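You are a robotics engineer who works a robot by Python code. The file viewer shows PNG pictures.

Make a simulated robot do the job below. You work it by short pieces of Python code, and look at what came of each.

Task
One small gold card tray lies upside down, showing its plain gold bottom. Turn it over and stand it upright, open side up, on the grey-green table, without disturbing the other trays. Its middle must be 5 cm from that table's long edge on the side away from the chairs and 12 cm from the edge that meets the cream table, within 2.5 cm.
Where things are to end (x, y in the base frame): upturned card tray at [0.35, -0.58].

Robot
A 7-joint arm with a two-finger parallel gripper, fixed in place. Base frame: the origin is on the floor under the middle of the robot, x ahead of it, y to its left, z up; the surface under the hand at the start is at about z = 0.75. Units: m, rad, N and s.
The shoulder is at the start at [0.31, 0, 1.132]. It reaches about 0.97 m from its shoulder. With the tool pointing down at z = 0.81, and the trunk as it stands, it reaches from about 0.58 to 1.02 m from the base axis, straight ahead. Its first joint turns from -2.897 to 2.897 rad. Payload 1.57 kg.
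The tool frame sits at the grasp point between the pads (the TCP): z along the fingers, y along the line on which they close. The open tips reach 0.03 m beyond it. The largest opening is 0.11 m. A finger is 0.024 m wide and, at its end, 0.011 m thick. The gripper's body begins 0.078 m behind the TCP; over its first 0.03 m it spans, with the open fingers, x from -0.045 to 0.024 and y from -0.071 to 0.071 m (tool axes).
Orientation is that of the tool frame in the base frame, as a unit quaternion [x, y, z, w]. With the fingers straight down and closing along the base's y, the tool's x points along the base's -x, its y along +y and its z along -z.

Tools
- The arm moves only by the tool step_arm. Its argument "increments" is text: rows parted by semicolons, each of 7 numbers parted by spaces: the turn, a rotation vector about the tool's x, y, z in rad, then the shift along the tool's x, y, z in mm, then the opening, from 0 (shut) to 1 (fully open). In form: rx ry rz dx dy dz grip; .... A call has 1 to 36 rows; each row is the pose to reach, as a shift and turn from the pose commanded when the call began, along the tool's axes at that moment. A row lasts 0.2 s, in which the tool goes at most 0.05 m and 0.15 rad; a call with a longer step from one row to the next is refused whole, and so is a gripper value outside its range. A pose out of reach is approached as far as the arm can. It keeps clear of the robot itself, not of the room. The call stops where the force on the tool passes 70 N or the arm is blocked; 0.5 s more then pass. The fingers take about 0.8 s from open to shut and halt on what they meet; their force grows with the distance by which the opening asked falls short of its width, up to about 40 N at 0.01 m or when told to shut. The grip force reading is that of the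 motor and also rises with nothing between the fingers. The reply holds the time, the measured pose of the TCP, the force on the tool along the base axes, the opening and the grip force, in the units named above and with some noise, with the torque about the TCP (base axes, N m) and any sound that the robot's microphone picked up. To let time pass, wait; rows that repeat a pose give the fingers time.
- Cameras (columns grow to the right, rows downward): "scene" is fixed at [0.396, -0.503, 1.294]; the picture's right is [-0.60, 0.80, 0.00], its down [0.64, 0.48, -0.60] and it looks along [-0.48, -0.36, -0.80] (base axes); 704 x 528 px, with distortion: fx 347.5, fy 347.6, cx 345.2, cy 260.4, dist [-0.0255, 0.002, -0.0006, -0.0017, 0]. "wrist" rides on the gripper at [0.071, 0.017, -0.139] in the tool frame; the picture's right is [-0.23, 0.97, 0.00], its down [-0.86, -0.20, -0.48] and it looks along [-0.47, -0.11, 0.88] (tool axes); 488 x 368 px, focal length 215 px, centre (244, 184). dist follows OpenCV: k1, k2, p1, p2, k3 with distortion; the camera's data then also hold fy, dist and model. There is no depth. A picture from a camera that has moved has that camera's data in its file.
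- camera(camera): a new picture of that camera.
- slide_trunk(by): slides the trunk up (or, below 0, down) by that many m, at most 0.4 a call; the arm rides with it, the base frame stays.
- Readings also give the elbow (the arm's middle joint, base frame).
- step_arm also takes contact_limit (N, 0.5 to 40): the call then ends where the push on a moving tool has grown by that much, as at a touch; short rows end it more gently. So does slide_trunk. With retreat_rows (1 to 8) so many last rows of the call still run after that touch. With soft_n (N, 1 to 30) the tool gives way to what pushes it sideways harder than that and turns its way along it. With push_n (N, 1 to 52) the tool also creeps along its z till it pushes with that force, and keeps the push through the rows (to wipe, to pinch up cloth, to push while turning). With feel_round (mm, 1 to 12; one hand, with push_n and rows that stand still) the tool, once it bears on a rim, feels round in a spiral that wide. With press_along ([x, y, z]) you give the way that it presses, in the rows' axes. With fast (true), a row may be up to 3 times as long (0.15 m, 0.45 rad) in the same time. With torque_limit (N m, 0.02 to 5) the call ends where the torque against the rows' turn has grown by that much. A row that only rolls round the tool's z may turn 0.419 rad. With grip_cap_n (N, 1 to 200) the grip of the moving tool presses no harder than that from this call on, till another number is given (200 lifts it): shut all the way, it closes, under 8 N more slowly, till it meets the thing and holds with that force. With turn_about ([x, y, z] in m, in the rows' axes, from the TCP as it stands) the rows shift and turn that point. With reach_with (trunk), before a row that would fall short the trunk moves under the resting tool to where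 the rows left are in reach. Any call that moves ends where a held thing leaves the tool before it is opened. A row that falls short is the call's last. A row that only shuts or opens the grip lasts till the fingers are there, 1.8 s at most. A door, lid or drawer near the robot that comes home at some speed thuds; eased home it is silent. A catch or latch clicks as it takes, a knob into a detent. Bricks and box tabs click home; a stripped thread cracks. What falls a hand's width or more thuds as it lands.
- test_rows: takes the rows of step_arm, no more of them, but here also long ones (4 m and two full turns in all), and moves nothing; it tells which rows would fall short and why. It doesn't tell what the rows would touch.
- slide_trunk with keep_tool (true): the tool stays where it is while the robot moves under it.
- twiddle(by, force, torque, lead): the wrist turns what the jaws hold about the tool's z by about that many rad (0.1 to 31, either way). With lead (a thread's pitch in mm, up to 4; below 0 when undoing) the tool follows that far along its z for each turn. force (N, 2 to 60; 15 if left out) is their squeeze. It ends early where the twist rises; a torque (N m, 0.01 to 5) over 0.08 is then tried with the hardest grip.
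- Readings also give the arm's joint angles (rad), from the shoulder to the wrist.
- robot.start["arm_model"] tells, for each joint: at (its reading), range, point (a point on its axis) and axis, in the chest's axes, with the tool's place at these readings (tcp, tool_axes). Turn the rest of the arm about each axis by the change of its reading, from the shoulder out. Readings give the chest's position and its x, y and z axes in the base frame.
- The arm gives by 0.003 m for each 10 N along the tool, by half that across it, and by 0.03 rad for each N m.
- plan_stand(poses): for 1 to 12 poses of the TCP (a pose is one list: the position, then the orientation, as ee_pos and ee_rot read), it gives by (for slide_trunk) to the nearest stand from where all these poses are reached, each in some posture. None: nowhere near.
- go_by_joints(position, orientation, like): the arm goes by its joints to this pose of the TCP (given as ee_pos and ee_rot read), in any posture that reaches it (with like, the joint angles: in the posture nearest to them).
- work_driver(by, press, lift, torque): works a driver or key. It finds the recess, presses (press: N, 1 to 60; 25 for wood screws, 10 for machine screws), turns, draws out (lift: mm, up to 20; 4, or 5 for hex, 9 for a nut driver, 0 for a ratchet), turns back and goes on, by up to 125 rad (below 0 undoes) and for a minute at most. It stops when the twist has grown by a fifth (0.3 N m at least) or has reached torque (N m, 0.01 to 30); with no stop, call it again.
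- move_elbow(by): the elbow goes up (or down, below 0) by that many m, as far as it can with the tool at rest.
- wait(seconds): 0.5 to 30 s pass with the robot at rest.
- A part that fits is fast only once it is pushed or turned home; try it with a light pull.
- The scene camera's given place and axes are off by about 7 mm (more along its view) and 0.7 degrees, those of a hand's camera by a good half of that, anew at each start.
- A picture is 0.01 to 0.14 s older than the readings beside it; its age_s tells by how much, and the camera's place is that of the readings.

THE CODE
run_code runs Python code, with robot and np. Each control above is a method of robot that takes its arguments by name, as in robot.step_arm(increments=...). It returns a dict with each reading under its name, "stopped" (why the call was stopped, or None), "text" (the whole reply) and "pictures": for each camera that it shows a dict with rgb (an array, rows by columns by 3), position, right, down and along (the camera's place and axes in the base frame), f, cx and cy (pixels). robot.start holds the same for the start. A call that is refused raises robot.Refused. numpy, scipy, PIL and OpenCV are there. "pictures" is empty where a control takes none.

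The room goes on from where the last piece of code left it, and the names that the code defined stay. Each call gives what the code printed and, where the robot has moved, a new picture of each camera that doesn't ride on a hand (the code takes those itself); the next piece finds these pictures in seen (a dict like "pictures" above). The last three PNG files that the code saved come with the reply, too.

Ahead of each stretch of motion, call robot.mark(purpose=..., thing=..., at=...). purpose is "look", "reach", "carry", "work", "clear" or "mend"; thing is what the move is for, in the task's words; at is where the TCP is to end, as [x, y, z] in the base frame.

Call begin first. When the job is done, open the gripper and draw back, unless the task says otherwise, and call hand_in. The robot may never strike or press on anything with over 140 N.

Request:
begin()

```text
The code runs in /workdir/runs/start0.
time_s: 0.0
ee_pos: [0.1881, -0.5474, 0.9905]
ee_rot: [0.0, 1.0, 0.001, -0.001]
wrist_force: [-0.4, 0.5, 0.9]
wrist_torque: [-0.01, -0.02, -0.01]
opening: 0.1101
gripper_force: 0.1
joint angles: [1.058, 1.833, 1.593, 1.545, 1.309, 1.555, 0.545]
elbow: [0.4569, -0.3407, 1.231]
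trunk travel left (down, up): [-0.307, 0.303]
chest position: [0.31, -0.0017, 1.1323]
chest axes: [[1.0, 0.0, -0.0003], [0.0, 1.0, 0.0009], [0.0003, -0.0009, 1.0]]
at 0 s; pictures: scene
```

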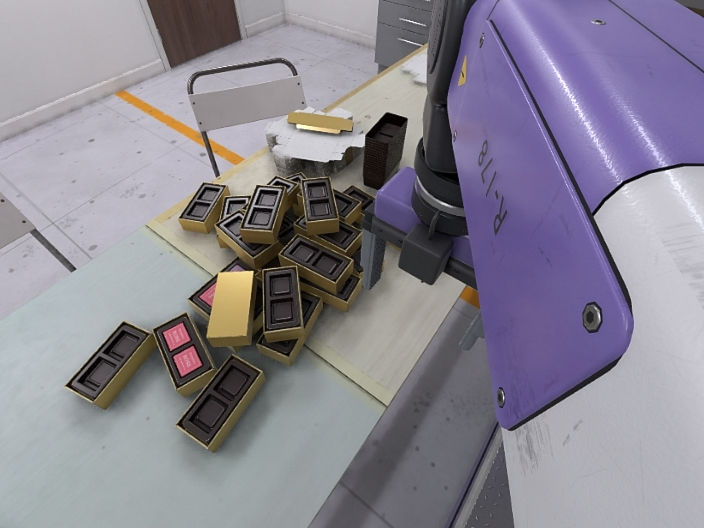

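```python
from PIL import Image
import cv2
print(robot.start.keys())
print(robot.start['arm_model'])
s=robot.start['pictures']['scene']
print({k:v for k,v in s.items() if k!='rgb'})
w=robot.camera(camera='wrist')
print(w['text'])
w0=w['pictures']['wrist']
print({k:v for k,v in w0.items() if k!='rgb'})
Image.fromarray(w0['rgb']).resize((976*1,736*1),Image.LANCZOS).save('w0.png')
Image.fromarray(s['rgb']).crop((40,150,420,480)).resize((1330,1155),Image.LANCZOS).save('s0.png')
```

```text
dict_keys(['stopped', 'text', 'time_s', 'ee_pos', 'ee_rot', 'wrist_force', 'wrist_torque', 'opening', 'gripper_force', 'joint angles', 'elbow', 'trunk travel left (down, up)', 'chest position', 'chest axes', 'pictures', 'arm_model'])
{'at': [1.05784, 1.8326, 1.59366, 1.54392, 1.30847, 1.55561, 0.54489], 'range': [[-2.86234, 2.86234], [-1.46608, 2.16421], [-2.56563, 2.56563], [0.03491, 2.56563], [-2.86234, 2.86234], [-2.00713, 2.00713], [-3.00197, 3.00197]], 'point': [[-0.0003, 0.0012, 0.1009], [-0.0003, 0.0011, 0.0009], [0.0539, -0.0952, 0.0306], [0.1475, -0.3388, 0.0991], [0.0738, -0.4264, 0.1074], [-0.123, -0.5457, 0.104], [-0.123, -0.5457, 0.034]], 'axis': [[0.0003, -0.0009, -1.0], [-0.8713, -0.4907, 0.0002], [0.4739, -0.8414, 0.2598], [0.1472, -0.2151, -0.9654], [-0.8552, -0.5182, -0.0149], [0.5182, -0.8553, 0.0009], [0.0003, -0.0009, -1.0]], 'slides': [False, False, False, False, False, False, False], 'tcp': [-0.1229, -0.5459, -0.139], 'tool_axes': [[-1.0, 0.0002, -0.0003], [0.0002, 1.0, -0.0009], [0.0003, -0.0009, -1.0]]}
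{'position': array([ 0.396, -0.503,  1.294]), 'right': array([-0.6005,  0.7996,  0.    ]), 'down': array([ 0.6368,  0.4782, -0.6047]), 'along': array([-0.4836, -0.3631, -0.7964]), 'f': 347.5, 'cx': 345.2, 'cy': 260.4, 'fy': 347.6, 'dist': array([-0.0255,  0.002 , -0.0006, -0.0017,  0.    ]), 'model': 'radial', 'age_s': 0.101}
taken
{'position': array([ 0.1145, -0.5305,  1.1282]), 'right': array([0.228 , 0.9737, 0.0022]), 'down': array([ 0.8545, -0.2012,  0.479 ]), 'along': array([ 0.4667, -0.1074, -0.8778]), 'f': 214.8, 'cx': 244.0, 'cy': 184.0, 'age_s': 0.033}
at 0 s; pictures: w0.png, s0.png
```

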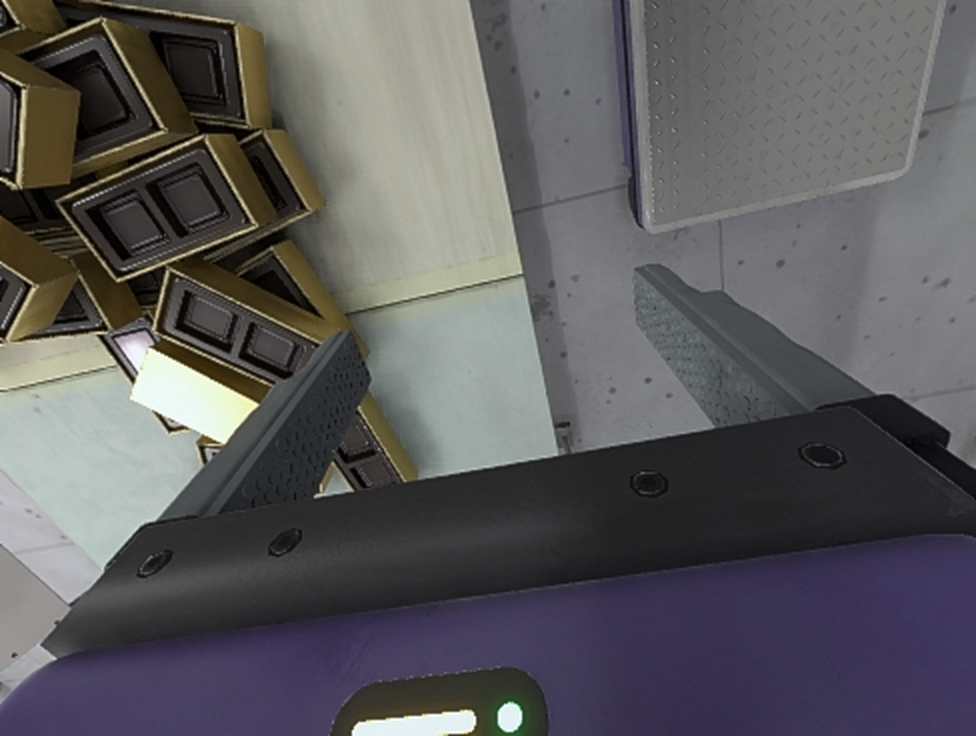

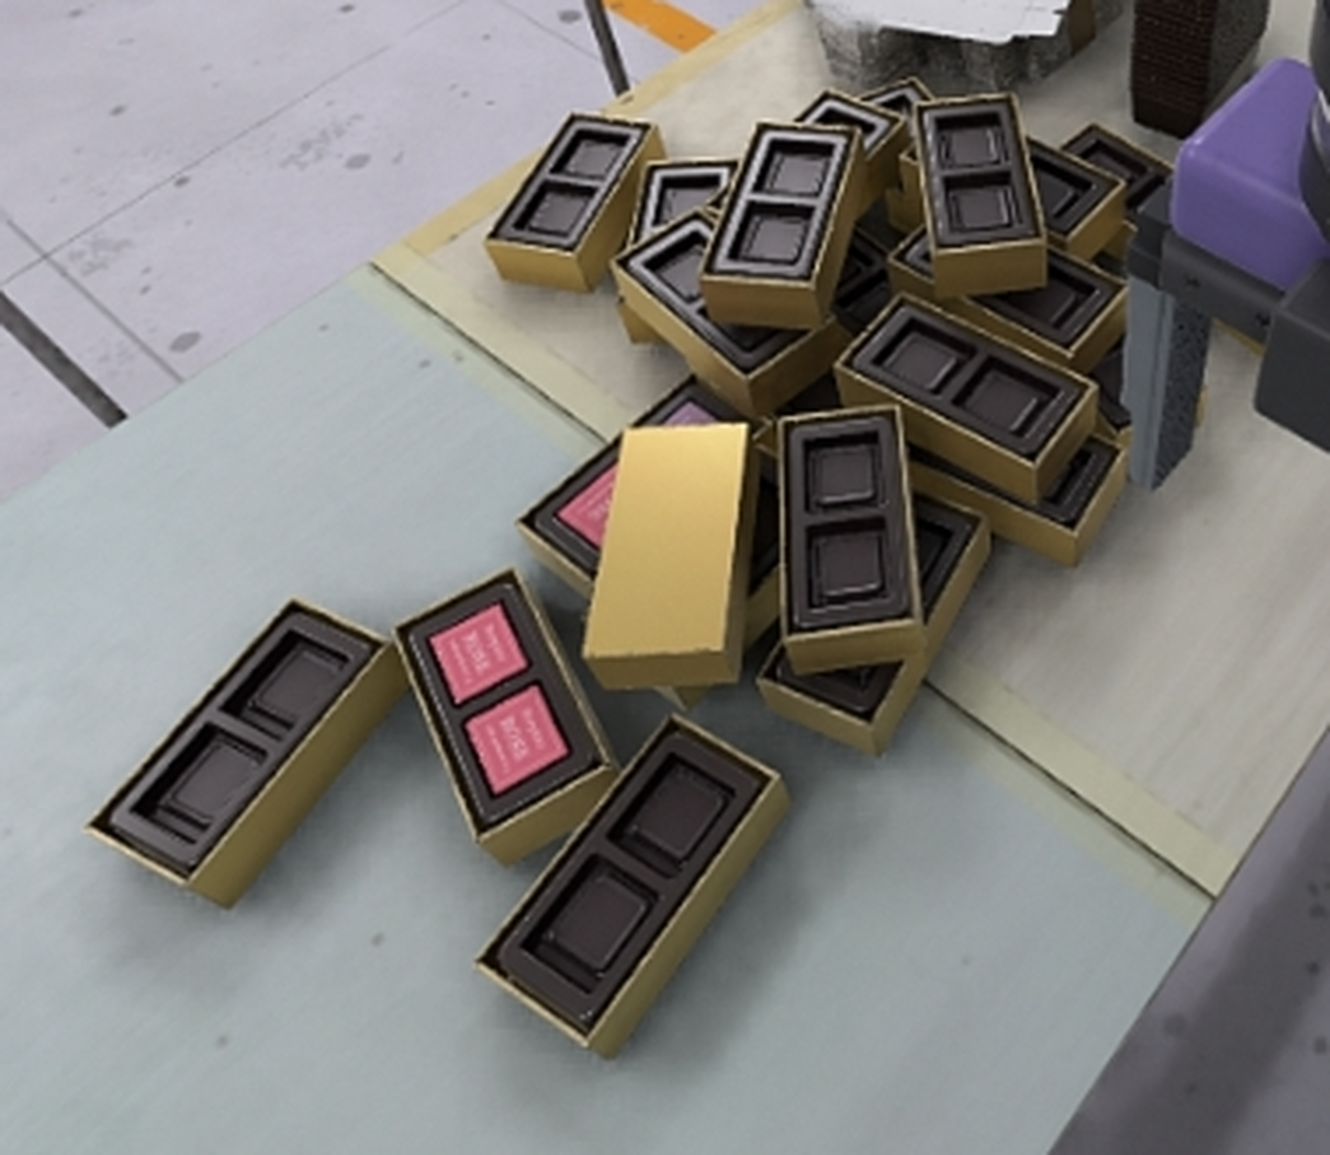

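```python
from scipy.spatial.transform import Rotation as Rot
from scipy.optimize import least_squares
np.set_printoptions(precision=4,suppress=True)
def ray(c,u,v):
    if 'dist' in c:
        K=np.array([[c['f'],0,c['cx']],[0,c.get('fy',c['f']),c['cy']],[0,0,1]])
        x,y=cv2.undistortPoints(np.array([[[u,v]]],float),K,np.array(c['dist']))[0,0]
    else:
        x,y=(u-c['cx'])/c['f'],(v-c['cy'])/c['f']
    d=x*np.array(c['right'])+y*np.array(c['down'])+np.array(c['along'])
    return d/np.linalg.norm(d)
def onz(c,u,v,z):
    d=ray(c,u,v);p=np.array(c['position']);return p+d*(z-p[2])/d[2]
def proj(c,P):
    P=np.atleast_2d(P)-np.array(c['position'])
    X=P@np.array(c['right']);Y=P@np.array(c['down']);Z=P@np.array(c['along'])
    x=X/Z;y=Y/Z
    if 'dist' in c:
        k1,k2,p1,p2,k3=c['dist'];r2=x*x+y*y;k=1+k1*r2+k2*r2*r2+k3*r2**3
        x,y=x*k+2*p1*x*y+p2*(r2+2*x*x),y*k+p1*(r2+2*y*y)+2*p2*x*y
    return np.c_[x*c['f']+c['cx'],y*c.get('fy',c['f'])+c['cy']]
def tri(obs):
    A=np.zeros((3,3));b=np.zeros(3)
    for c,u,v in obs:
        d=ray(c,u,v);M=np.eye(3)-np.outer(d,d);A+=M;b+=M@np.array(c['position'])
    P=np.linalg.solve(A,b)
    return P,[np.linalg.norm(np.cross(P-np.array(c['position']),ray(c,u,v))) for c,u,v in obs]
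def crop(c,box,k,name,grid=True,pts=None):
    from PIL import ImageDraw
    im=Image.fromarray(c['rgb']).crop(box).resize(((box[2]-box[0])*k,(box[3]-box[1])*k),Image.BICUBIC)
    d=ImageDraw.Draw(im)
    if grid:
        for u in range((box[0]+9)//10*10,box[2],10):
            x=(u-box[0]+.5)*k;d.line([x,0,x,8],fill=(255,0,0));d.text((x+2,8),str(u),fill=(255,0,0))
        for v in range((box[1]+9)//10*10,box[3],10):
            y=(v-box[1]+.5)*k;d.line([0,y,8,y],fill=(255,0,0));d.text((10,y-4),str(v),fill=(255,0,0))
    if pts is not None:
        for u,v in pts:
            x=(u-box[0]+.5)*k;y=(v-box[1]+.5)*k;d.ellipse([x-3,y-3,x+3,y+3],outline=(0,255,0))
    im.save(name)
s0=s
crop(s0,(175,250,325,380),8,'a.png')
crop(w0,(40,110,200,250),7,'b.png')
f=lambda x,y:(40+x/3.5-.5,150+y/3.5-.5)
print('corner',tri([(s0,*f(1217,897)),(w0,523/2-.5,274/2-.5)]))
for n,p in dict(corner=f(1217,897),far=f(371,263),edge=f(1048,1155),edge2=(309,527)).items(): print(n,onz(s0,*p,.75))
print(onz(w0,261,137,.75),onz(w0,277,227,.75),onz(w0,234,0,.75),onz(w0,0,196,.75))
```

```text
corner (array([ 0.2378, -0.5314,  0.7214]), [np.float64(0.006773950071085857), np.float64(0.006773950071085947)])
corner [ 0.2465 -0.5363  0.75  ]
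far [ 0.246  -1.1512  0.75  ]
edge [ 0.3651 -0.5363  0.75  ]
edge2 [ 0.4285 -0.5348  0.75  ]
[ 0.2291 -0.5252  0.75  ] [ 0.4401 -0.5296  0.75  ] [ 0.0335 -0.5247  0.75  ] [ 0.2277 -1.0732  0.75  ]
at 0 s; pictures: a.png, b.png
```

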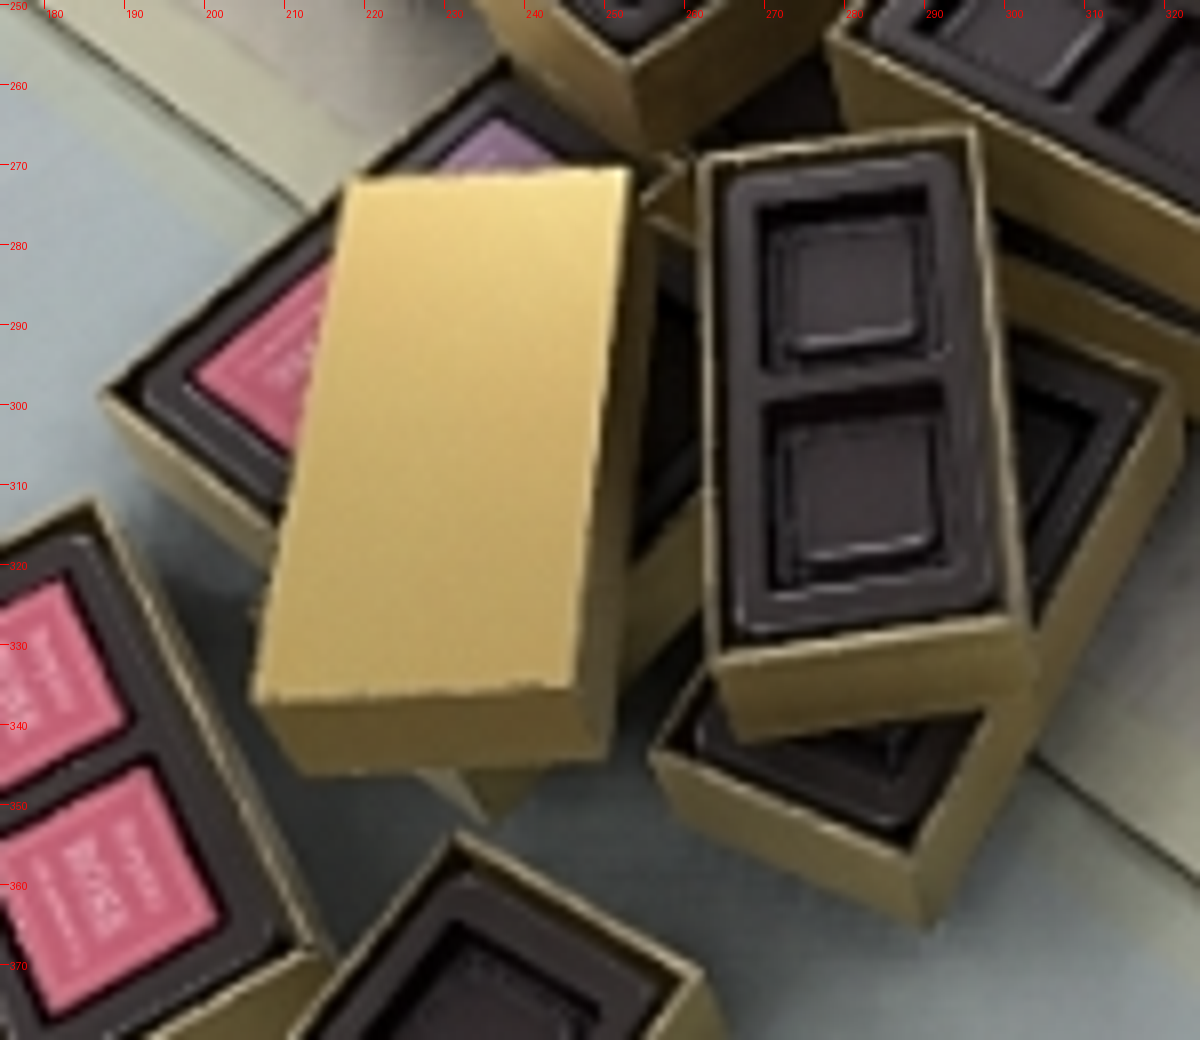

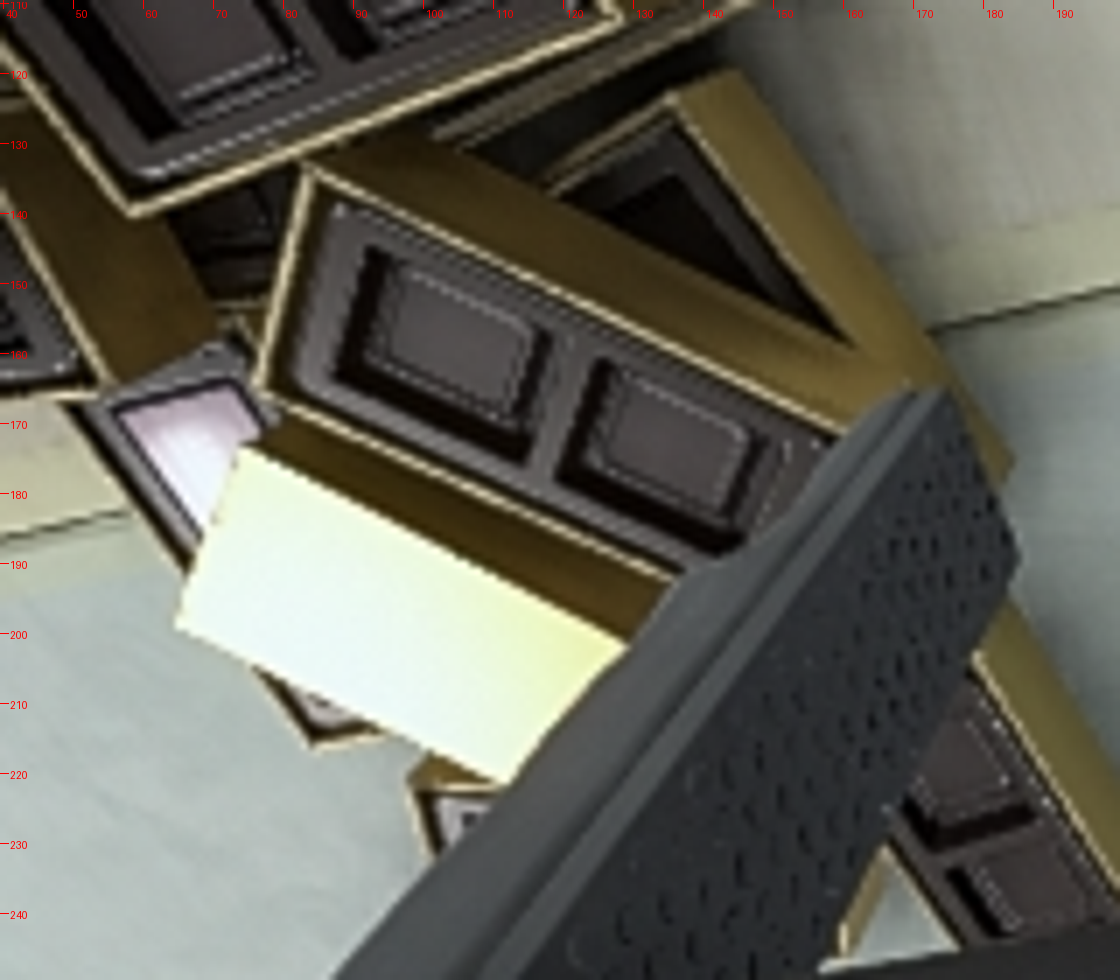

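```python
M={'A':((217.7,271.8),(64.5,199)),'B':((253,270.3),(74,173)),'N1':((261.6,268.8),(75.5,165.5)),'N2':((296.3,265.3),(83,133)),
'L':((320.5,296.8),(135.3,123)),'Lb':((323,305.5),(144.7,119)),'P':((187,298.5),(84,216.3)),'Q':((186,312),(98,221.5)),'cor':(f(1217,897),(261,136.5))}
for k,(a,b) in M.items(): print(k,*tri([(s0,*a),(w0,*b)]))
for z in (.80,.81,.82):
    P=np.array([onz(s0,*p,z) for p in [(217.7,271.8),(253,270.3),(246,334.8),(206,337)]])
    print(z,P,[np.linalg.norm(P[i]-P[(i+1)%4]) for i in range(4)],P.mean(0))
    P=np.array([onz(s0,*p,z) for p in [(261.6,268.8), (296.3,265.3), (301.5,326.8), (263.8,332)]])
    print(z,P,[np.linalg.norm(P[i]-P[(i+1)%4]) for i in range(4)])
crop(s0,(55,300,285,460),6,'a.png')
crop(s0,(260,170,400,320),8,'b.png')
crop(w0,(0,0,180,150),7,'c.png')
```

```text
A [ 0.2471 -0.8973  0.7943] [np.float64(0.0015352153729368979), np.float64(0.001535215372936888)]
B [ 0.2055 -0.853   0.7899] [np.float64(0.0017030281516576022), np.float64(0.0017030281516575393)]
N1 [ 0.1937 -0.8433  0.7889] [np.float64(0.001392181408053359), np.float64(0.0013921814080531587)]
N2 [ 0.1472 -0.8028  0.7829] [np.float64(0.001837663684387122), np.float64(0.0018376636843872459)]
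L [ 0.1558 -0.7394  0.7409] [np.float64(0.0014684914147320557), np.float64(0.001468491414732106)]
Lb [ 0.1559 -0.7344  0.713 ] [np.float64(0.002261207520729134), np.float64(0.002261207520729326)]
P [ 0.3092 -0.9237  0.7586] [np.float64(0.0012989872285445116), np.float64(0.0012989872285443405)]
Q [ 0.3279 -0.9015  0.7598] [np.float64(0.0010465567100430345), np.float64(0.0010465567100428055)]
cor [ 0.2378 -0.5314  0.7214] [np.float64(0.006773950071085857), np.float64(0.006773950071085947)]
0.8 [[ 0.2496 -0.891   0.8   ]
 [ 0.2102 -0.844   0.8   ]
 [ 0.3026 -0.7639  0.8   ]
 [ 0.3422 -0.8102  0.8   ]] [np.float64(0.06131099678457599), np.float64(0.1222861776481357), np.float64(0.061011583874153376), np.float64(0.12291408770660277)] [ 0.2761 -0.8273  0.8   ]
0.8 [[ 0.1989 -0.8343  0.8   ]
 [ 0.1566 -0.7907  0.8   ]
 [ 0.241  -0.7046  0.8   ]
 [ 0.2827 -0.7453  0.8   ]] [np.float64(0.060711727451350575), np.float64(0.12058065687232566), np.float64(0.058306705461425606), np.float64(0.12225083258707325)]
0.81 [[ 0.2526 -0.8832  0.81  ]
 [ 0.214  -0.8371  0.81  ]
 [ 0.3045 -0.7586  0.81  ]
 [ 0.3433 -0.804   0.81  ]] [np.float64(0.060069883489341676), np.float64(0.11981074895080494), np.float64(0.0597765315690086), np.float64(0.12042594827934353)] [ 0.2786 -0.8207  0.81  ]
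0.81 [[ 0.2028 -0.8276  0.81  ]
 [ 0.1614 -0.7849  0.81  ]
 [ 0.2441 -0.7005  0.81  ]
 [ 0.285  -0.7404  0.81  ]] [np.float64(0.05948274511427871), np.float64(0.11813975288705594), np.float64(0.0571264077800202), np.float64(0.11977611937680861)]
0.82 [[ 0.2555 -0.8753  0.82  ]
 [ 0.2177 -0.8302  0.82  ]
 [ 0.3063 -0.7533  0.82  ]
 [ 0.3444 -0.7978  0.82  ]] [np.float64(0.05882877019410731), np.float64(0.11733532025347435), np.float64(0.05854147926386373), np.float64(0.11793780885208437)] [ 0.281  -0.8142  0.82  ]
0.82 [[ 0.2068 -0.8209  0.82  ]
 [ 0.1663 -0.7791  0.82  ]
 [ 0.2472 -0.6964  0.82  ]
 [ 0.2873 -0.7355  0.82  ]] [np.float64(0.05825376277720681), np.float64(0.11569884890178617), np.float64(0.055946110098614936), np.float64(0.1173014061665439)]
at 0 s; pictures: a.png, b.png, c.png
```

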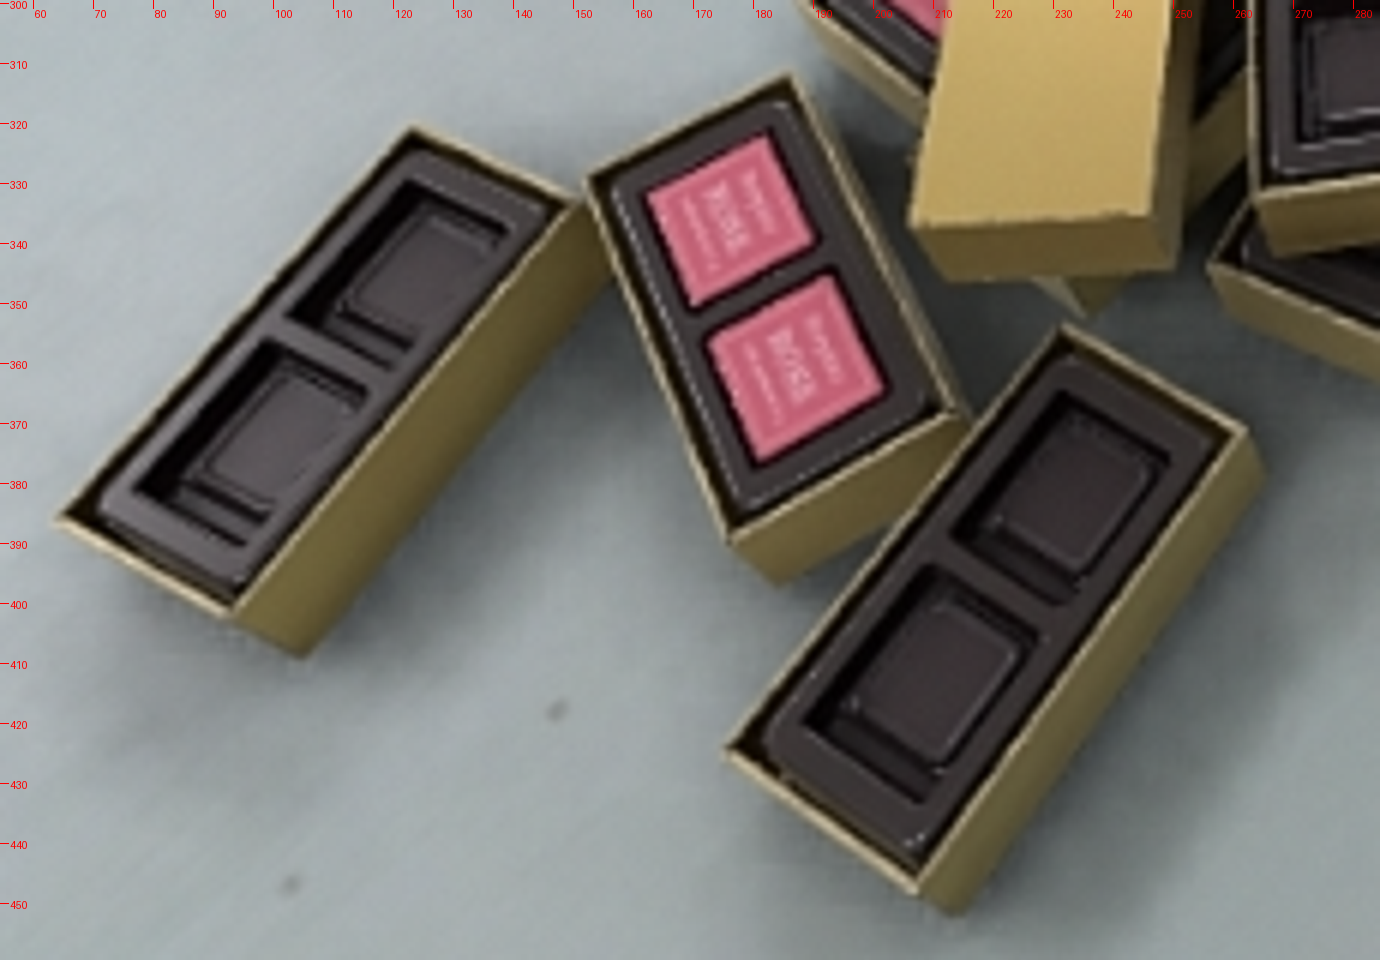

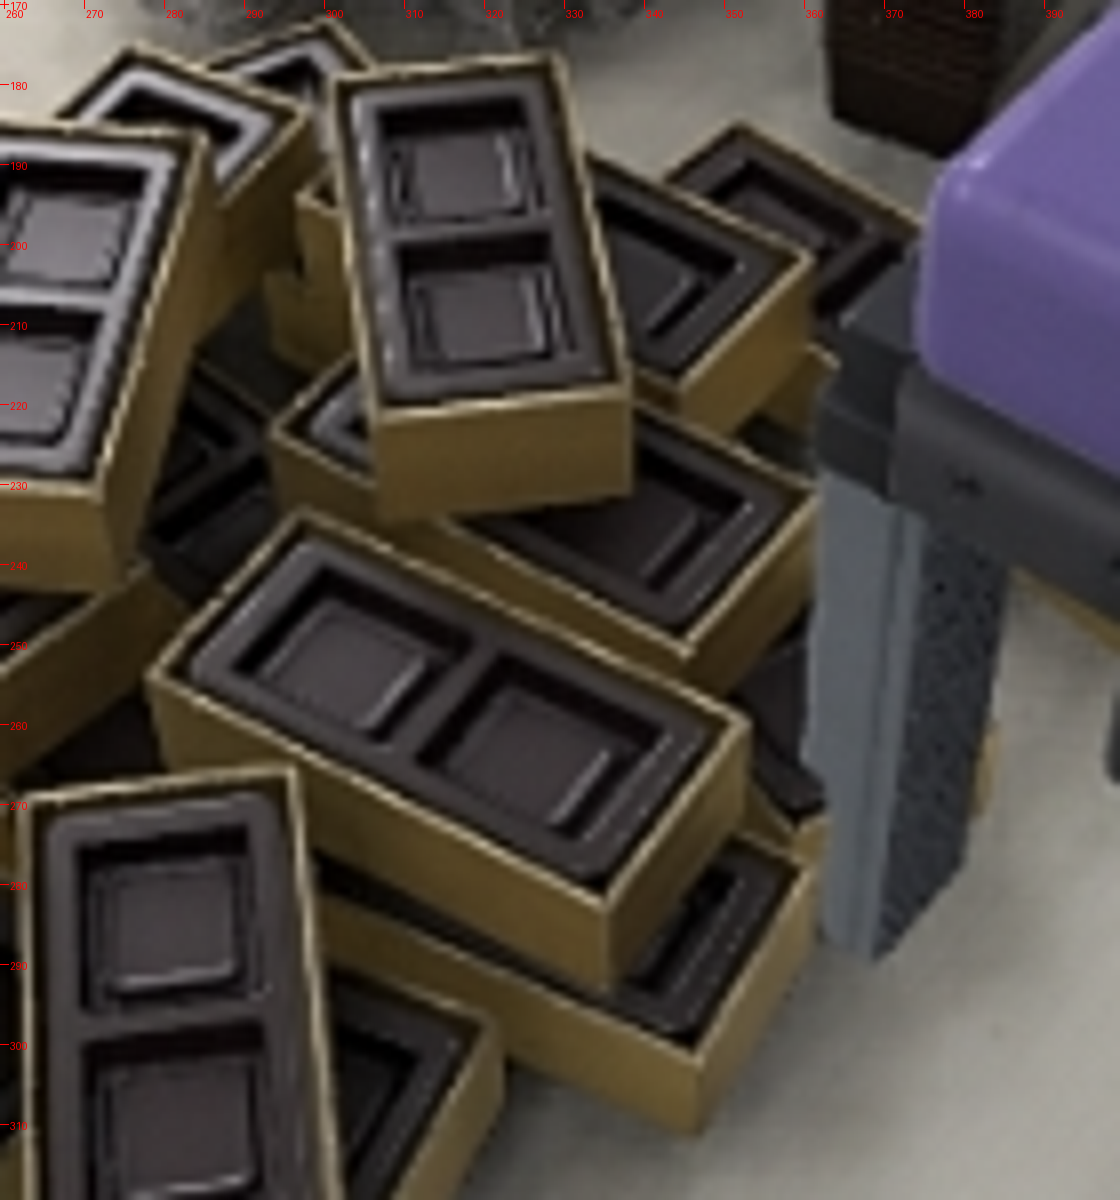

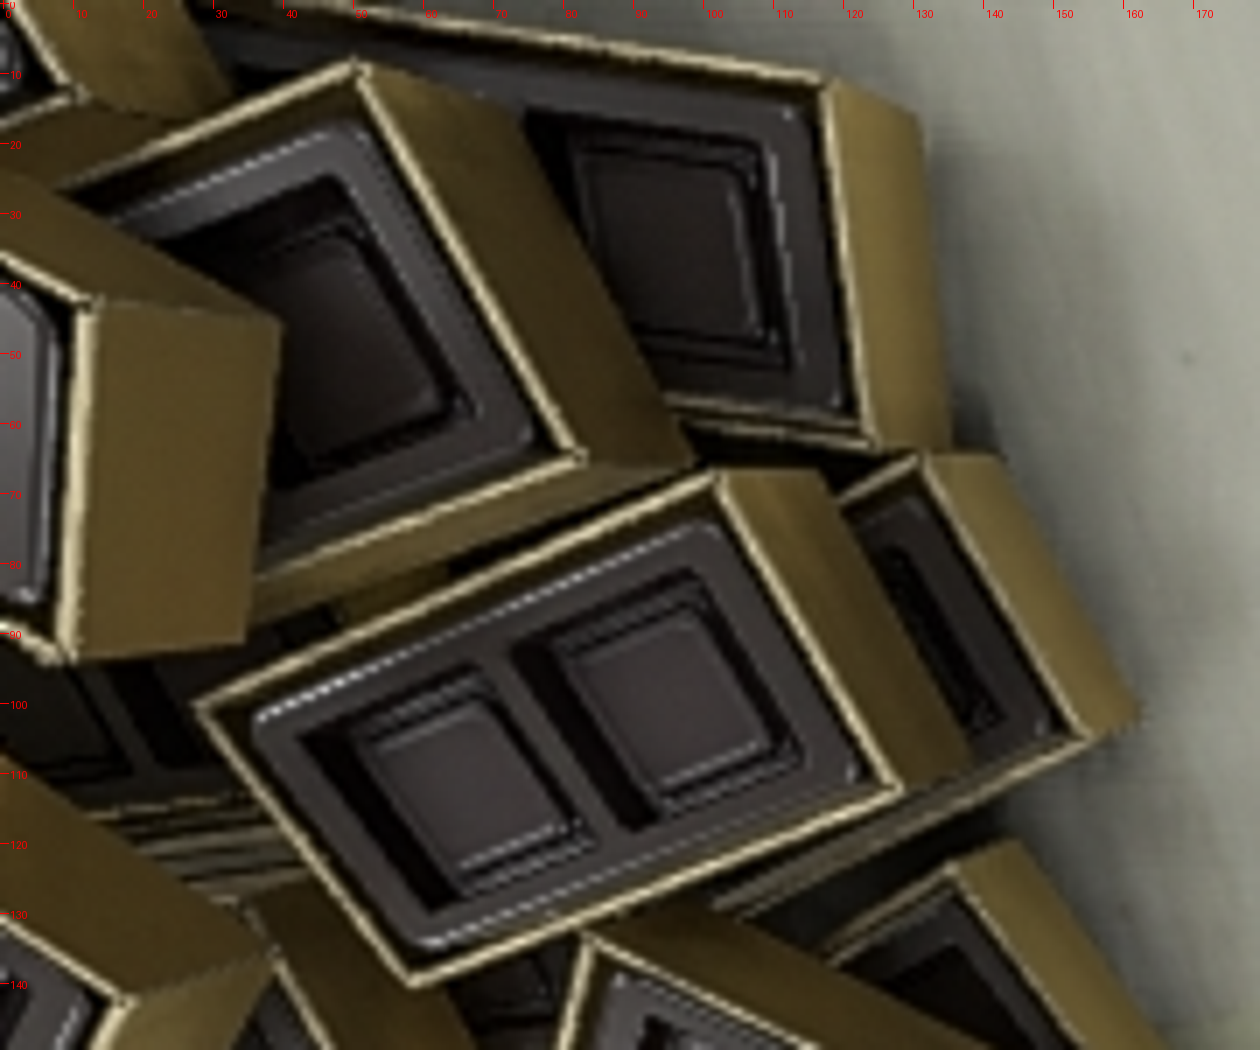

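```python
def adj(c,d):
    c=dict(c);R=Rot.from_rotvec(d[3:]).as_matrix()
    B=np.c_[c['right'],c['down'],c['along']]
    c['position']=np.array(c['position'])+B@d[:3]
    B=B@R
    c['right'],c['down'],c['along']=B.T
    return c
p0=np.array(robot.start['ee_pos']);R0=Rot.from_quat(robot.start['ee_rot'])
for t in [(-.012,-.055,.03),(.012,-.055,.03),(-.012,-.066,.03),(.012,-.066,.03),(-.012,.055,.03),(.012,.055,.03),(.012,.066,.03)]:
    P=p0+R0.apply(t);print(t,proj(s0,P),proj(w0,P))
T=[(x,y,z) for x in(-.012,.012) for y in(-.066,-.055,.055,.066) for z in (.03,0,-.078)]
P=p0+R0.apply(T)
crop(s0,(350,170,500,350),6,'a.png',pts=proj(s0,P))
crop(w0,(50,110,450,290),4,'b.png',pts=proj(w0,P))
```

```text
(-0.012, -0.055, 0.03) [[378.6769 286.1974]] [[188.0125 191.8837]]
(0.012, -0.055, 0.03) [[389.9815 272.4323]] [[178.1886 168.4156]]
(-0.012, -0.066, 0.03) [[370.7266 281.3957]] [[176.6268 194.2473]]
(0.012, -0.066, 0.03) [[382.1487 267.8969]] [[166.1745 171.0753]]
(-0.012, 0.055, 0.03) [[467.3985 339.7835]] [[310.0887 166.5407]]
(0.012, 0.055, 0.03) [[477.0749 322.9062]] [[307.5709 139.7723]]
(0.012, 0.066, 0.03) [[486.7415 328.5135]] [[321.5113 136.6861]]
at 0 s; pictures: a.png, b.png
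```

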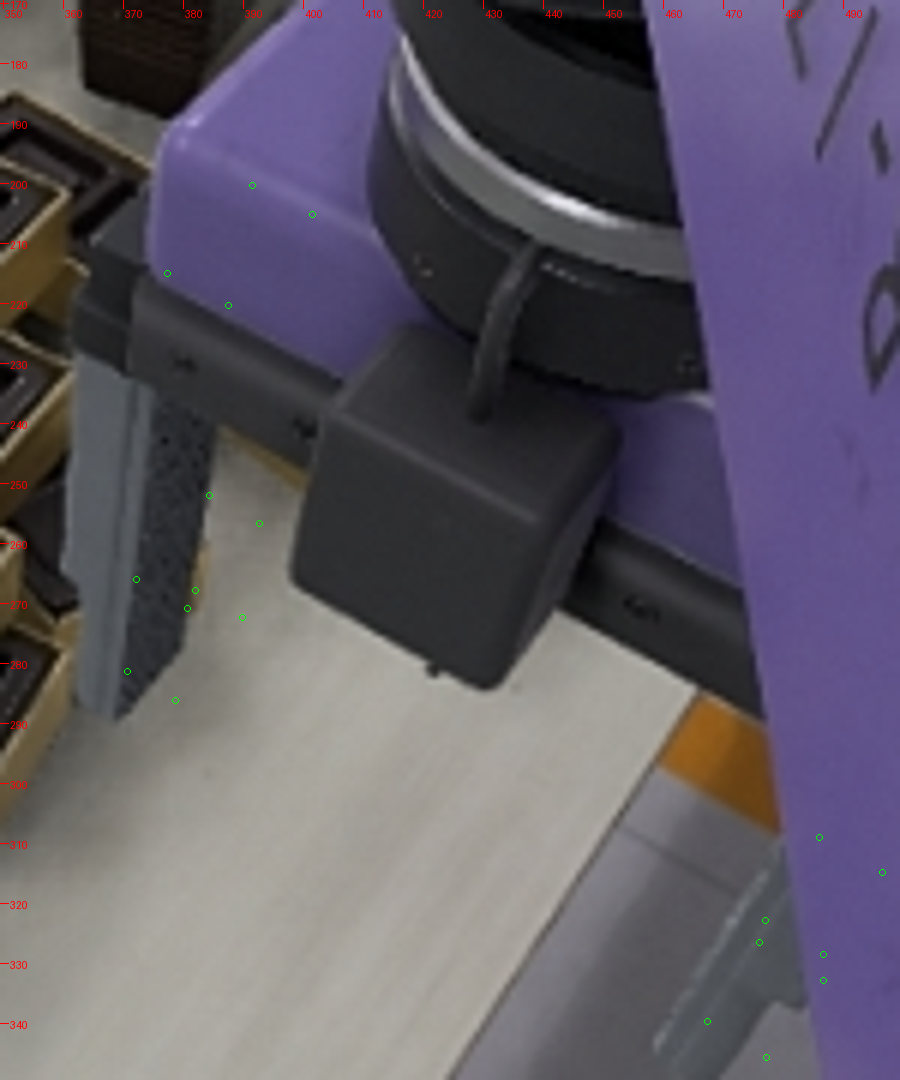

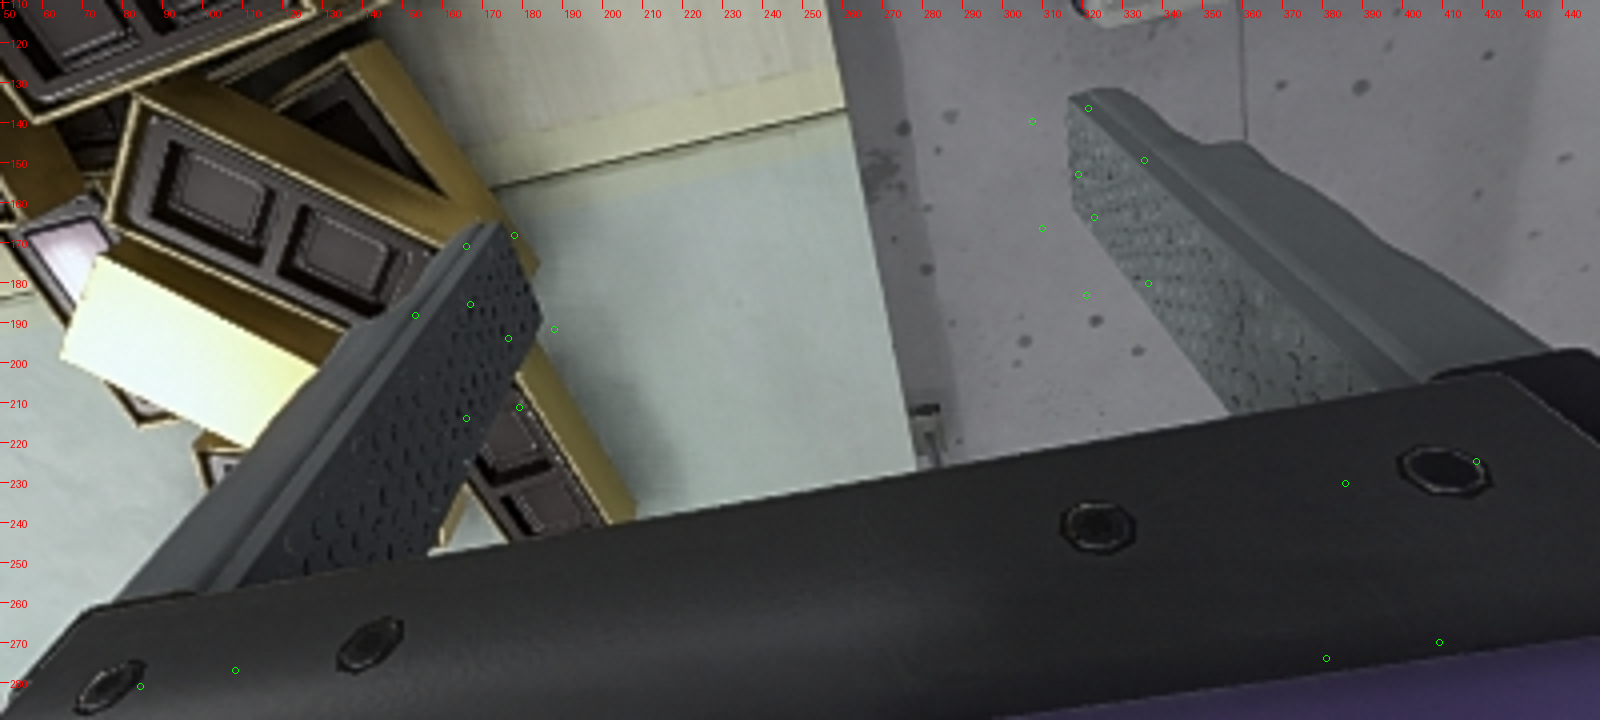

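```python
# tray corner ids: (sx,sy,top) in tray frame
OBS={ # name: (level, [(cam,(sx,sy,top),(u,v))])
'G':(1,[('s0',(-1,-1,1),(217.7,271.8)),('s0',(-1,1,1),(253,270.3)),('s0',(1,1,1),(246,334.8)),('s0',(1,-1,1),(206,337)),('s0',(1,1,0),(250.2,344)),('s0',(1,-1,0),(212,346.2)),('w0',(-1,-1,1),(64.5,199)),('w0',(-1,1,1),(74,173))]),
'N':(1,[('s0',(-1,-1,1),(261.4,268.6)),('s0',(-1,1,1),(296.5,265.0)),('s0',(1,1,1),(302,327)),('s0',(1,-1,1),(263.4,332.3)),('s0',(1,-1,0),(266.5,342)),('w0',(-1,-1,1),(75.2,165.8)),('w0',(-1,1,1),(82.8,132.6))]),
'T1':(0,[('s0',(-1,-1,1),(123,320)),('s0',(-1,1,1),(150.5,333)),('s0',(1,1,1),(92.7,402.3)),('s0',(1,-1,1),(63,386)),('s0',(1,1,0),(105,409.3))]),
'T2':(0,[('s0',(-1,-1,1),(151.3,329)),('s0',(-1,1,1),(186.2,311.5)),('s0',(1,1,1),(214,368)),('s0',(1,-1,1),(176,390)),('s0',(1,-1,0),(184,397.3)),('w0',(-1,1,1),(97.7,221.3))]),
'T3':(0,[('s0',(-1,-1,1),(231.5,353)),('s0',(-1,1,1),(262.3,370.7)),('s0',(1,1,1),(207.3,448.5)),('s0',(1,-1,1),(175,424.7)),('s0',(1,1,0),(214,453)),('s0',(-1,1,0),(265.7,378.3))]),
'L':(0,[('s0',(1,-1,1),(255.7,343.6)),('s0',(1,1,1),(288.7,356.7)),('s0',(-1,1,1),(321,296.8)),('s0',(1,1,0),(290.7,365.7)),('w0',(-1,1,1),(135.6,122.6)),('w0',(-1,1,0),(144.7,119))]),
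'E':(1,[('s0',(-1,-1,1),(277.8,254)),('s0',(-1,1,1),(297,232.8)),('s0',(1,1,1),(353,259.3)),('s0',(1,-1,1),(335,283.3)),('s0',(1,-1,0),(335.7,293.3)),('w0',(-1,-1,1),(58.2,140.4)),('w0',(-1,1,1),(27,100.2)),('w0',(1,1,1),(101.8,66.6)),('w0',(1,-1,1),(128.6,112.4)),('w0',(1,1,0),(116.3,66.4))]),
'F':(0,[('s0',(1,-1,1),(346.5,301.6)),('s0',(1,-1,0),(346.7,311.4)),('s0',(1,1,1),(360.6,277)),('w0',(1,-1,1),(155.2,104.8)),('w0',(1,1,1),(131,64)),('w0',(1,1,0),(142,64.2)),('w0',(1,-1,0),(163,102))]),
}
names=list(OBS)
cams={'s0':s0,'w0':w0}
tool={'s0':(p0,R0,.11),'w0':(p0,R0,.11)}
FING=[('s0',(-1,-1),(369,289.5)),('s0',(1,-1),(380,277.5)),('s0',(-1,1),(458.7,344.3)),('w0',(1,-1),(174,165)),('w0',(-1,-1),(185.2,188.5)),('w0',(1,1),(316.3,133)),('w0',(-1,1),(317.5,161))]
TAB=[('s0','c',f(1217,897)),('w0','c',(261,136.5)),('s0','x',f(371,263)),('s0','y',f(1048,1155)),('s0','y',(309,527)),('w0','y',(278,226)),('w0','y',(234.5,0)),('w0','x',(40,186.5)),('w0','x',(173,156.3))]
def tcorner(t,dim,zt,lv,c):
    ca,sa=np.cos(t[2]),np.sin(t[2]);a,b=c[0]*dim[0]/2,c[1]*dim[1]/2
    return np.array([t[0]+ca*a-sa*b,t[1]+sa*a+ca*b,zt+(lv+c[2])*dim[2]])
def unpack(x): return x[:6],x[6:12],x[12:15],x[15],x[16:19],x[19:21],x[21:].reshape(-1,3)
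def res(x):
    ds,dw,dim,zt,cor,fg,ts=unpack(x)
    C={k:adj(c,ds if k[0]=='s' else dw) for k,c in cams.items()}
    r=list(ds/[.005,.005,.012,.009,.009,.009])+list(dw/[.003,.003,.007,.005,.005,.005])
    r+=[(zt-.75)/.004,(cor[0]-.23)/.004,(cor[1]+.53)/.004,cor[2]/.02,fg[0]/.003,(fg[1]-.03)/.002]
    for n,t in zip(names,ts):
        lv,ob=OBS[n]
        for k,c,uv in ob: r+=list((proj(C[k],tcorner(t,dim,zt,lv,c))[0]-uv)/.6)
    for k,(a,b),uv in FING:
        p,R,o=tool[k]
        r+=list((proj(C[k],p+R.apply([a*.012,b*(o/2+fg[0]),fg[1]]))[0]-uv)/1.5)
    for k,m,uv in TAB:
        d=onz(C[k],*uv,zt)[:2]-cor[:2];ca,sa=np.cos(cor[2]),np.sin(cor[2]);d=[ca*d[0]+sa*d[1],-sa*d[0]+ca*d[1]]
        if m in 'cx': r.append(d[0]/.002)
        if m in 'cy': r.append(d[1]/.002)
    return np.array(r)
x0=np.r_[np.zeros(12),.12,.06,.03,.75,.23,-.53,0,0,.03,.28,-.82,.7,.22,-.76,.8,.42,-.95,0,.37,-.85,1.1,.36,-.72,0,.23,-.73,.2,.13,-.77,1.7,.13,-.75,1.7]
sol=least_squares(res,x0,x_scale=.01);X=sol.x
sd=np.sqrt(np.diag(np.linalg.inv(sol.jac.T@sol.jac)))
for a,b in zip(unpack(X),unpack(sd)): print(a,'+-',b)
print(np.round(sol.fun,1))
```

```text
[ 0.0039 -0.0021 -0.0036  0.0078  0.0155 -0.0049] +- [0.0024 0.0023 0.0059 0.0041 0.0046 0.0039]
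[-0.0011  0.0031  0.0096  0.0001 -0.0034 -0.0022] +- [0.0009 0.0012 0.0033 0.0037 0.0038 0.0038]
[0.1197 0.0586 0.0338] +- [0.0017 0.0009 0.0007]
0.7480095193242896 +- 0.0033086748379939444
[ 0.2331 -0.5289 -0.0025] +- [0.0015 0.0011 0.0049]
[0.0016 0.0298] +- [0.001  0.0017]
[[ 0.2682 -0.8118  0.712 ]
 [ 0.2128 -0.7552  0.801 ]
 [ 0.4424 -0.9067  0.2364]
 [ 0.3639 -0.8317  1.2539]
 [ 0.3776 -0.7258  0.1363]
 [ 0.2231 -0.7304  0.2415]
 [ 0.1159 -0.763   1.6764]
 [ 0.1214 -0.7389  1.742 ]] +- [[0.0017 0.0038 0.0072]
 [0.0012 0.003  0.0073]
 [0.004  0.0052 0.0086]
 [0.0028 0.0041 0.0074]
 [0.0029 0.0027 0.0072]
 [0.0013 0.0027 0.0081]
 [0.0015 0.0032 0.0058]
 [0.0017 0.0028 0.0137]]
[ 0.8 -0.4 -0.3  0.9  1.7 -0.5 -0.4  1.   1.4  0.  -0.7 -0.4 -0.5  0.8
  0.3 -0.1  0.5 -0.1  0.2  0.4 -0.6  0.  -0.6 -0.2 -0.  -0.1  0.   0.2
  0.9  0.2 -0.4 -0.8  0.1  0.3  0.5  0.5 -0.9 -0.4 -0.  -0.4 -0.4 -0.3
  0.5 -0.6  0.4 -0.9  0.7  0.9 -0.1 -0.7  0.4 -0.5 -0.3  0.9 -0.2  0.1
  0.2 -0.  -0.4 -0.2 -0.  -1.   0.2  0.3 -0.   0.8  0.3  0.2 -0.5 -0.3
 -0.   0.  -0.5  0.8 -0.  -0.6 -0.4  0.4  0.9 -1.   0.1  0.8 -0.  -0.4
 -0.3  1.2  0.8 -0.4  0.3 -0.3 -0.1  1.1 -0.5 -0.6 -0.  -0.2  0.1  0.2
 -0.3 -0.2  0.6 -0.6 -0.3  0.8  0.3  0.  -0.2 -0.2  0.2 -0.1  0.2  0.1
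 -0.3  0.2  0.5  0.5 -0.5  0.3  1.1  0.   0.2  0.6  0.  -0.  -1.1  0.1
 -0.3 -0.1 -0.4  0.2 -0.2 -0.9 -0.6  0.3  0.6 -0.6  0.1  0.4 -0.2 -0.2
  0.4  0.4  0.2  0.2  0.  -0.2 -0.3  0.1  0.8 -0.8  0.   0.3  0. ]
at 0 s; pictures: none, as the robot has not moved
```

```python
ds,dw,dim,zt,cor,fg,ts=unpack(X)
S=adj(s0,ds);W=adj(w0,dw)
print('U corner',onz(S,236,352.5,zt),'U side top',onz(S,253.5,320,zt+dim[2]),onz(S,262,310.5,zt+dim[2]),'U far',onz(S,255,275,zt+dim[2]))
print('P',onz(S,186.7,298.5,zt+dim[2]),onz(S,237,256.5,zt+dim[2]),onz(S,208.5,315,zt+dim[2]))
G=ts[0];e1=np.array([np.cos(G[2]),np.sin(G[2]),0]);e2=np.array([-e1[1],e1[0],0])
def inG(P): d=np.array(P)-[G[0],G[1],zt];return np.round(np.array([d@e1,d@e2,d[2]])*1000,1)
for n,t in zip(names,ts):
    print(n,[inG(tcorner(t,dim,zt,OBS[n][0],c)) for c in [(-1,-1,1),(-1,1,1),(1,1,1),(1,-1,1)]])
print('U',inG(onz(S,236,352.5,zt)),inG(onz(S,253.5,320,zt+dim[2])),'P',inG(onz(S,186.7,298.5,zt+dim[2])),inG(onz(S,208.5,315,zt+dim[2])))
# gripper motor box, seen in the scene picture, on the plane tool x=-0.045
for uv in [(398,266),(432,285),(405,238),(440,256)]:
    d=ray(S,*uv);P=S['position']+d*((p0[0]+.045-S['position'][0])/d[0]);print('box',R0.inv().apply(P-p0))
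AM=robot.start['arm_model'];q0=np.array(AM['at']);rng=np.array(AM['range'])
def fk(q,chest=np.array([.31,-.0017,1.1323])):
    R=np.eye(3);t=np.zeros(3);pts=[]
    for i in range(7):
        a=np.array(AM['axis'][i]);p=np.array(AM['point'][i]);pts.append(R@p+t+chest)
        Ri=Rot.from_rotvec(a*(q[i]-q0[i])).as_matrix();t=R@(p-Ri@p)+t;R=R@Ri
    return R@np.array(AM['tcp'])+t+chest,Rot.from_matrix(R@np.array(AM['tool_axes']).T),np.array(pts)
print(fk(q0)[0],fk(q0)[2]);print(fk(np.zeros(7))[2],fk(np.zeros(7))[1].as_matrix())
def frame(z,x):
    z=np.array(z,float);z/=np.linalg.norm(z);x=np.array(x,float);x=x-z*(x@z);x/=np.linalg.norm(x);return Rot.from_matrix(np.c_[x,np.cross(z,x),z])
for th in (15,20,25):
    a=np.radians(th)
    Rp=frame(-e1*np.cos(a)-np.array([0,0,np.sin(a)]),[0,0,1]);Pp=np.array([G[0],G[1],.805])+e1*.06
    Rq=frame([0,-np.cos(a),np.sin(a)],[0,0,-1]);Pq=np.array([.35,-.52,.76])
    print(th,robot.plan_stand(poses=[list(Pp)+list(Rp.as_quat())])['text'],robot.plan_stand(poses=[list(Pq)+list(Rq.as_quat())])['text'],robot.plan_stand(poses=[list(Pp)+list(Rp.as_quat()),list(Pq)+list(Rq.as_quat())])['text'])
```

```text
U corner [ 0.3124 -0.7749  0.748 ] U side top [ 0.2611 -0.7772  0.7819] [ 0.2398 -0.7787  0.7819] U far [ 0.1951 -0.8408  0.7819]
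P [ 0.3013 -0.8985  0.7819] [ 0.1854 -0.8985  0.7819] [ 0.2998 -0.8435  0.7819]
G [array([-59.8, -29.3,  67.7]), array([-59.8,  29.3,  67.7]), array([59.8, 29.3, 67.7]), array([ 59.8, -29.3,  67.7])]
N [array([-62. ,  44.5,  67.7]), array([-67.2, 102.9,  67.7]), array([ 52. , 113.6,  67.7]), array([57.2, 55.2, 67.7])]
T1 [array([   3.3, -184.3,   33.8]), array([  30.1, -132.2,   33.8]), array([ 136.5, -187. ,   33.8]), array([ 109.7, -239.1,   33.8])]
T2 [array([  23.3, -133.5,   33.8]), array([ -6.9, -83.2,  33.8]), array([ 95.6, -21.5,  33.8]), array([125.9, -71.8,  33.8])]
T3 [array([72.9,  1.7, 33.8]), array([104.8,  50.9,  33.8]), array([205.2, -14.3,  33.8]), array([173.3, -63.5,  33.8])]
L [array([-47.6,  92.1,  33.8]), array([-21. , 144.3,  33.8]), array([85.7, 90.1, 33.8]), array([59.1, 37.8, 33.8])]
E [array([-93.4,  70.6,  67.7]), array([-141.6,  104. ,   67.7]), array([-73.3, 202.3,  67.7]), array([-25.2, 168.9,  67.7])]
F [array([-69.1,  84.7,  33.8]), array([-119.4,  114.9,   33.8]), array([-57.8, 217.5,  33.8]), array([ -7.5, 187.3,  33.8])]
U [57.6 -0.9  0. ] [17.2 30.9 33.8] P [-31.6 -87.2  33.8] [  3.2 -44.6  33.8]
box [-0.0448 -0.0145 -0.0853]
box [-0.0448  0.0161 -0.0856]
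box [-0.0448 -0.014  -0.1195]
box [-0.0448  0.0142 -0.12  ]
[ 0.1871 -0.5476  0.9933] [[ 0.3097 -0.0005  1.2332]
 [ 0.3097 -0.0006  1.1332]
 [ 0.3639 -0.0969  1.1629]
 [ 0.4575 -0.3405  1.2314]
 [ 0.3838 -0.4281  1.2397]
 [ 0.187  -0.5474  1.2363]
 [ 0.187  -0.5474  1.1663]]
[[ 0.3097 -0.0005  1.2332]
 [ 0.3097 -0.0006  1.1332]
 [ 0.3097 -0.0008  1.0188]
 [ 0.3479 -0.0011  0.7517]
 [ 0.3099 -0.0012  0.6434]
 [ 0.31   -0.0014  0.4132]
 [ 0.31   -0.0014  0.3432]] [[-1.     -0.      0.0005]
 [-0.      1.     -0.001 ]
 [-0.0005 -0.001  -1.    ]]
15 by: -0.2 by: 0.0 by: -0.2
20 by: -0.2 by: 0.0 by: -0.2
25 by: -0.2 by: 0.0 by: -0.2
at 0 s; pictures: scene
```

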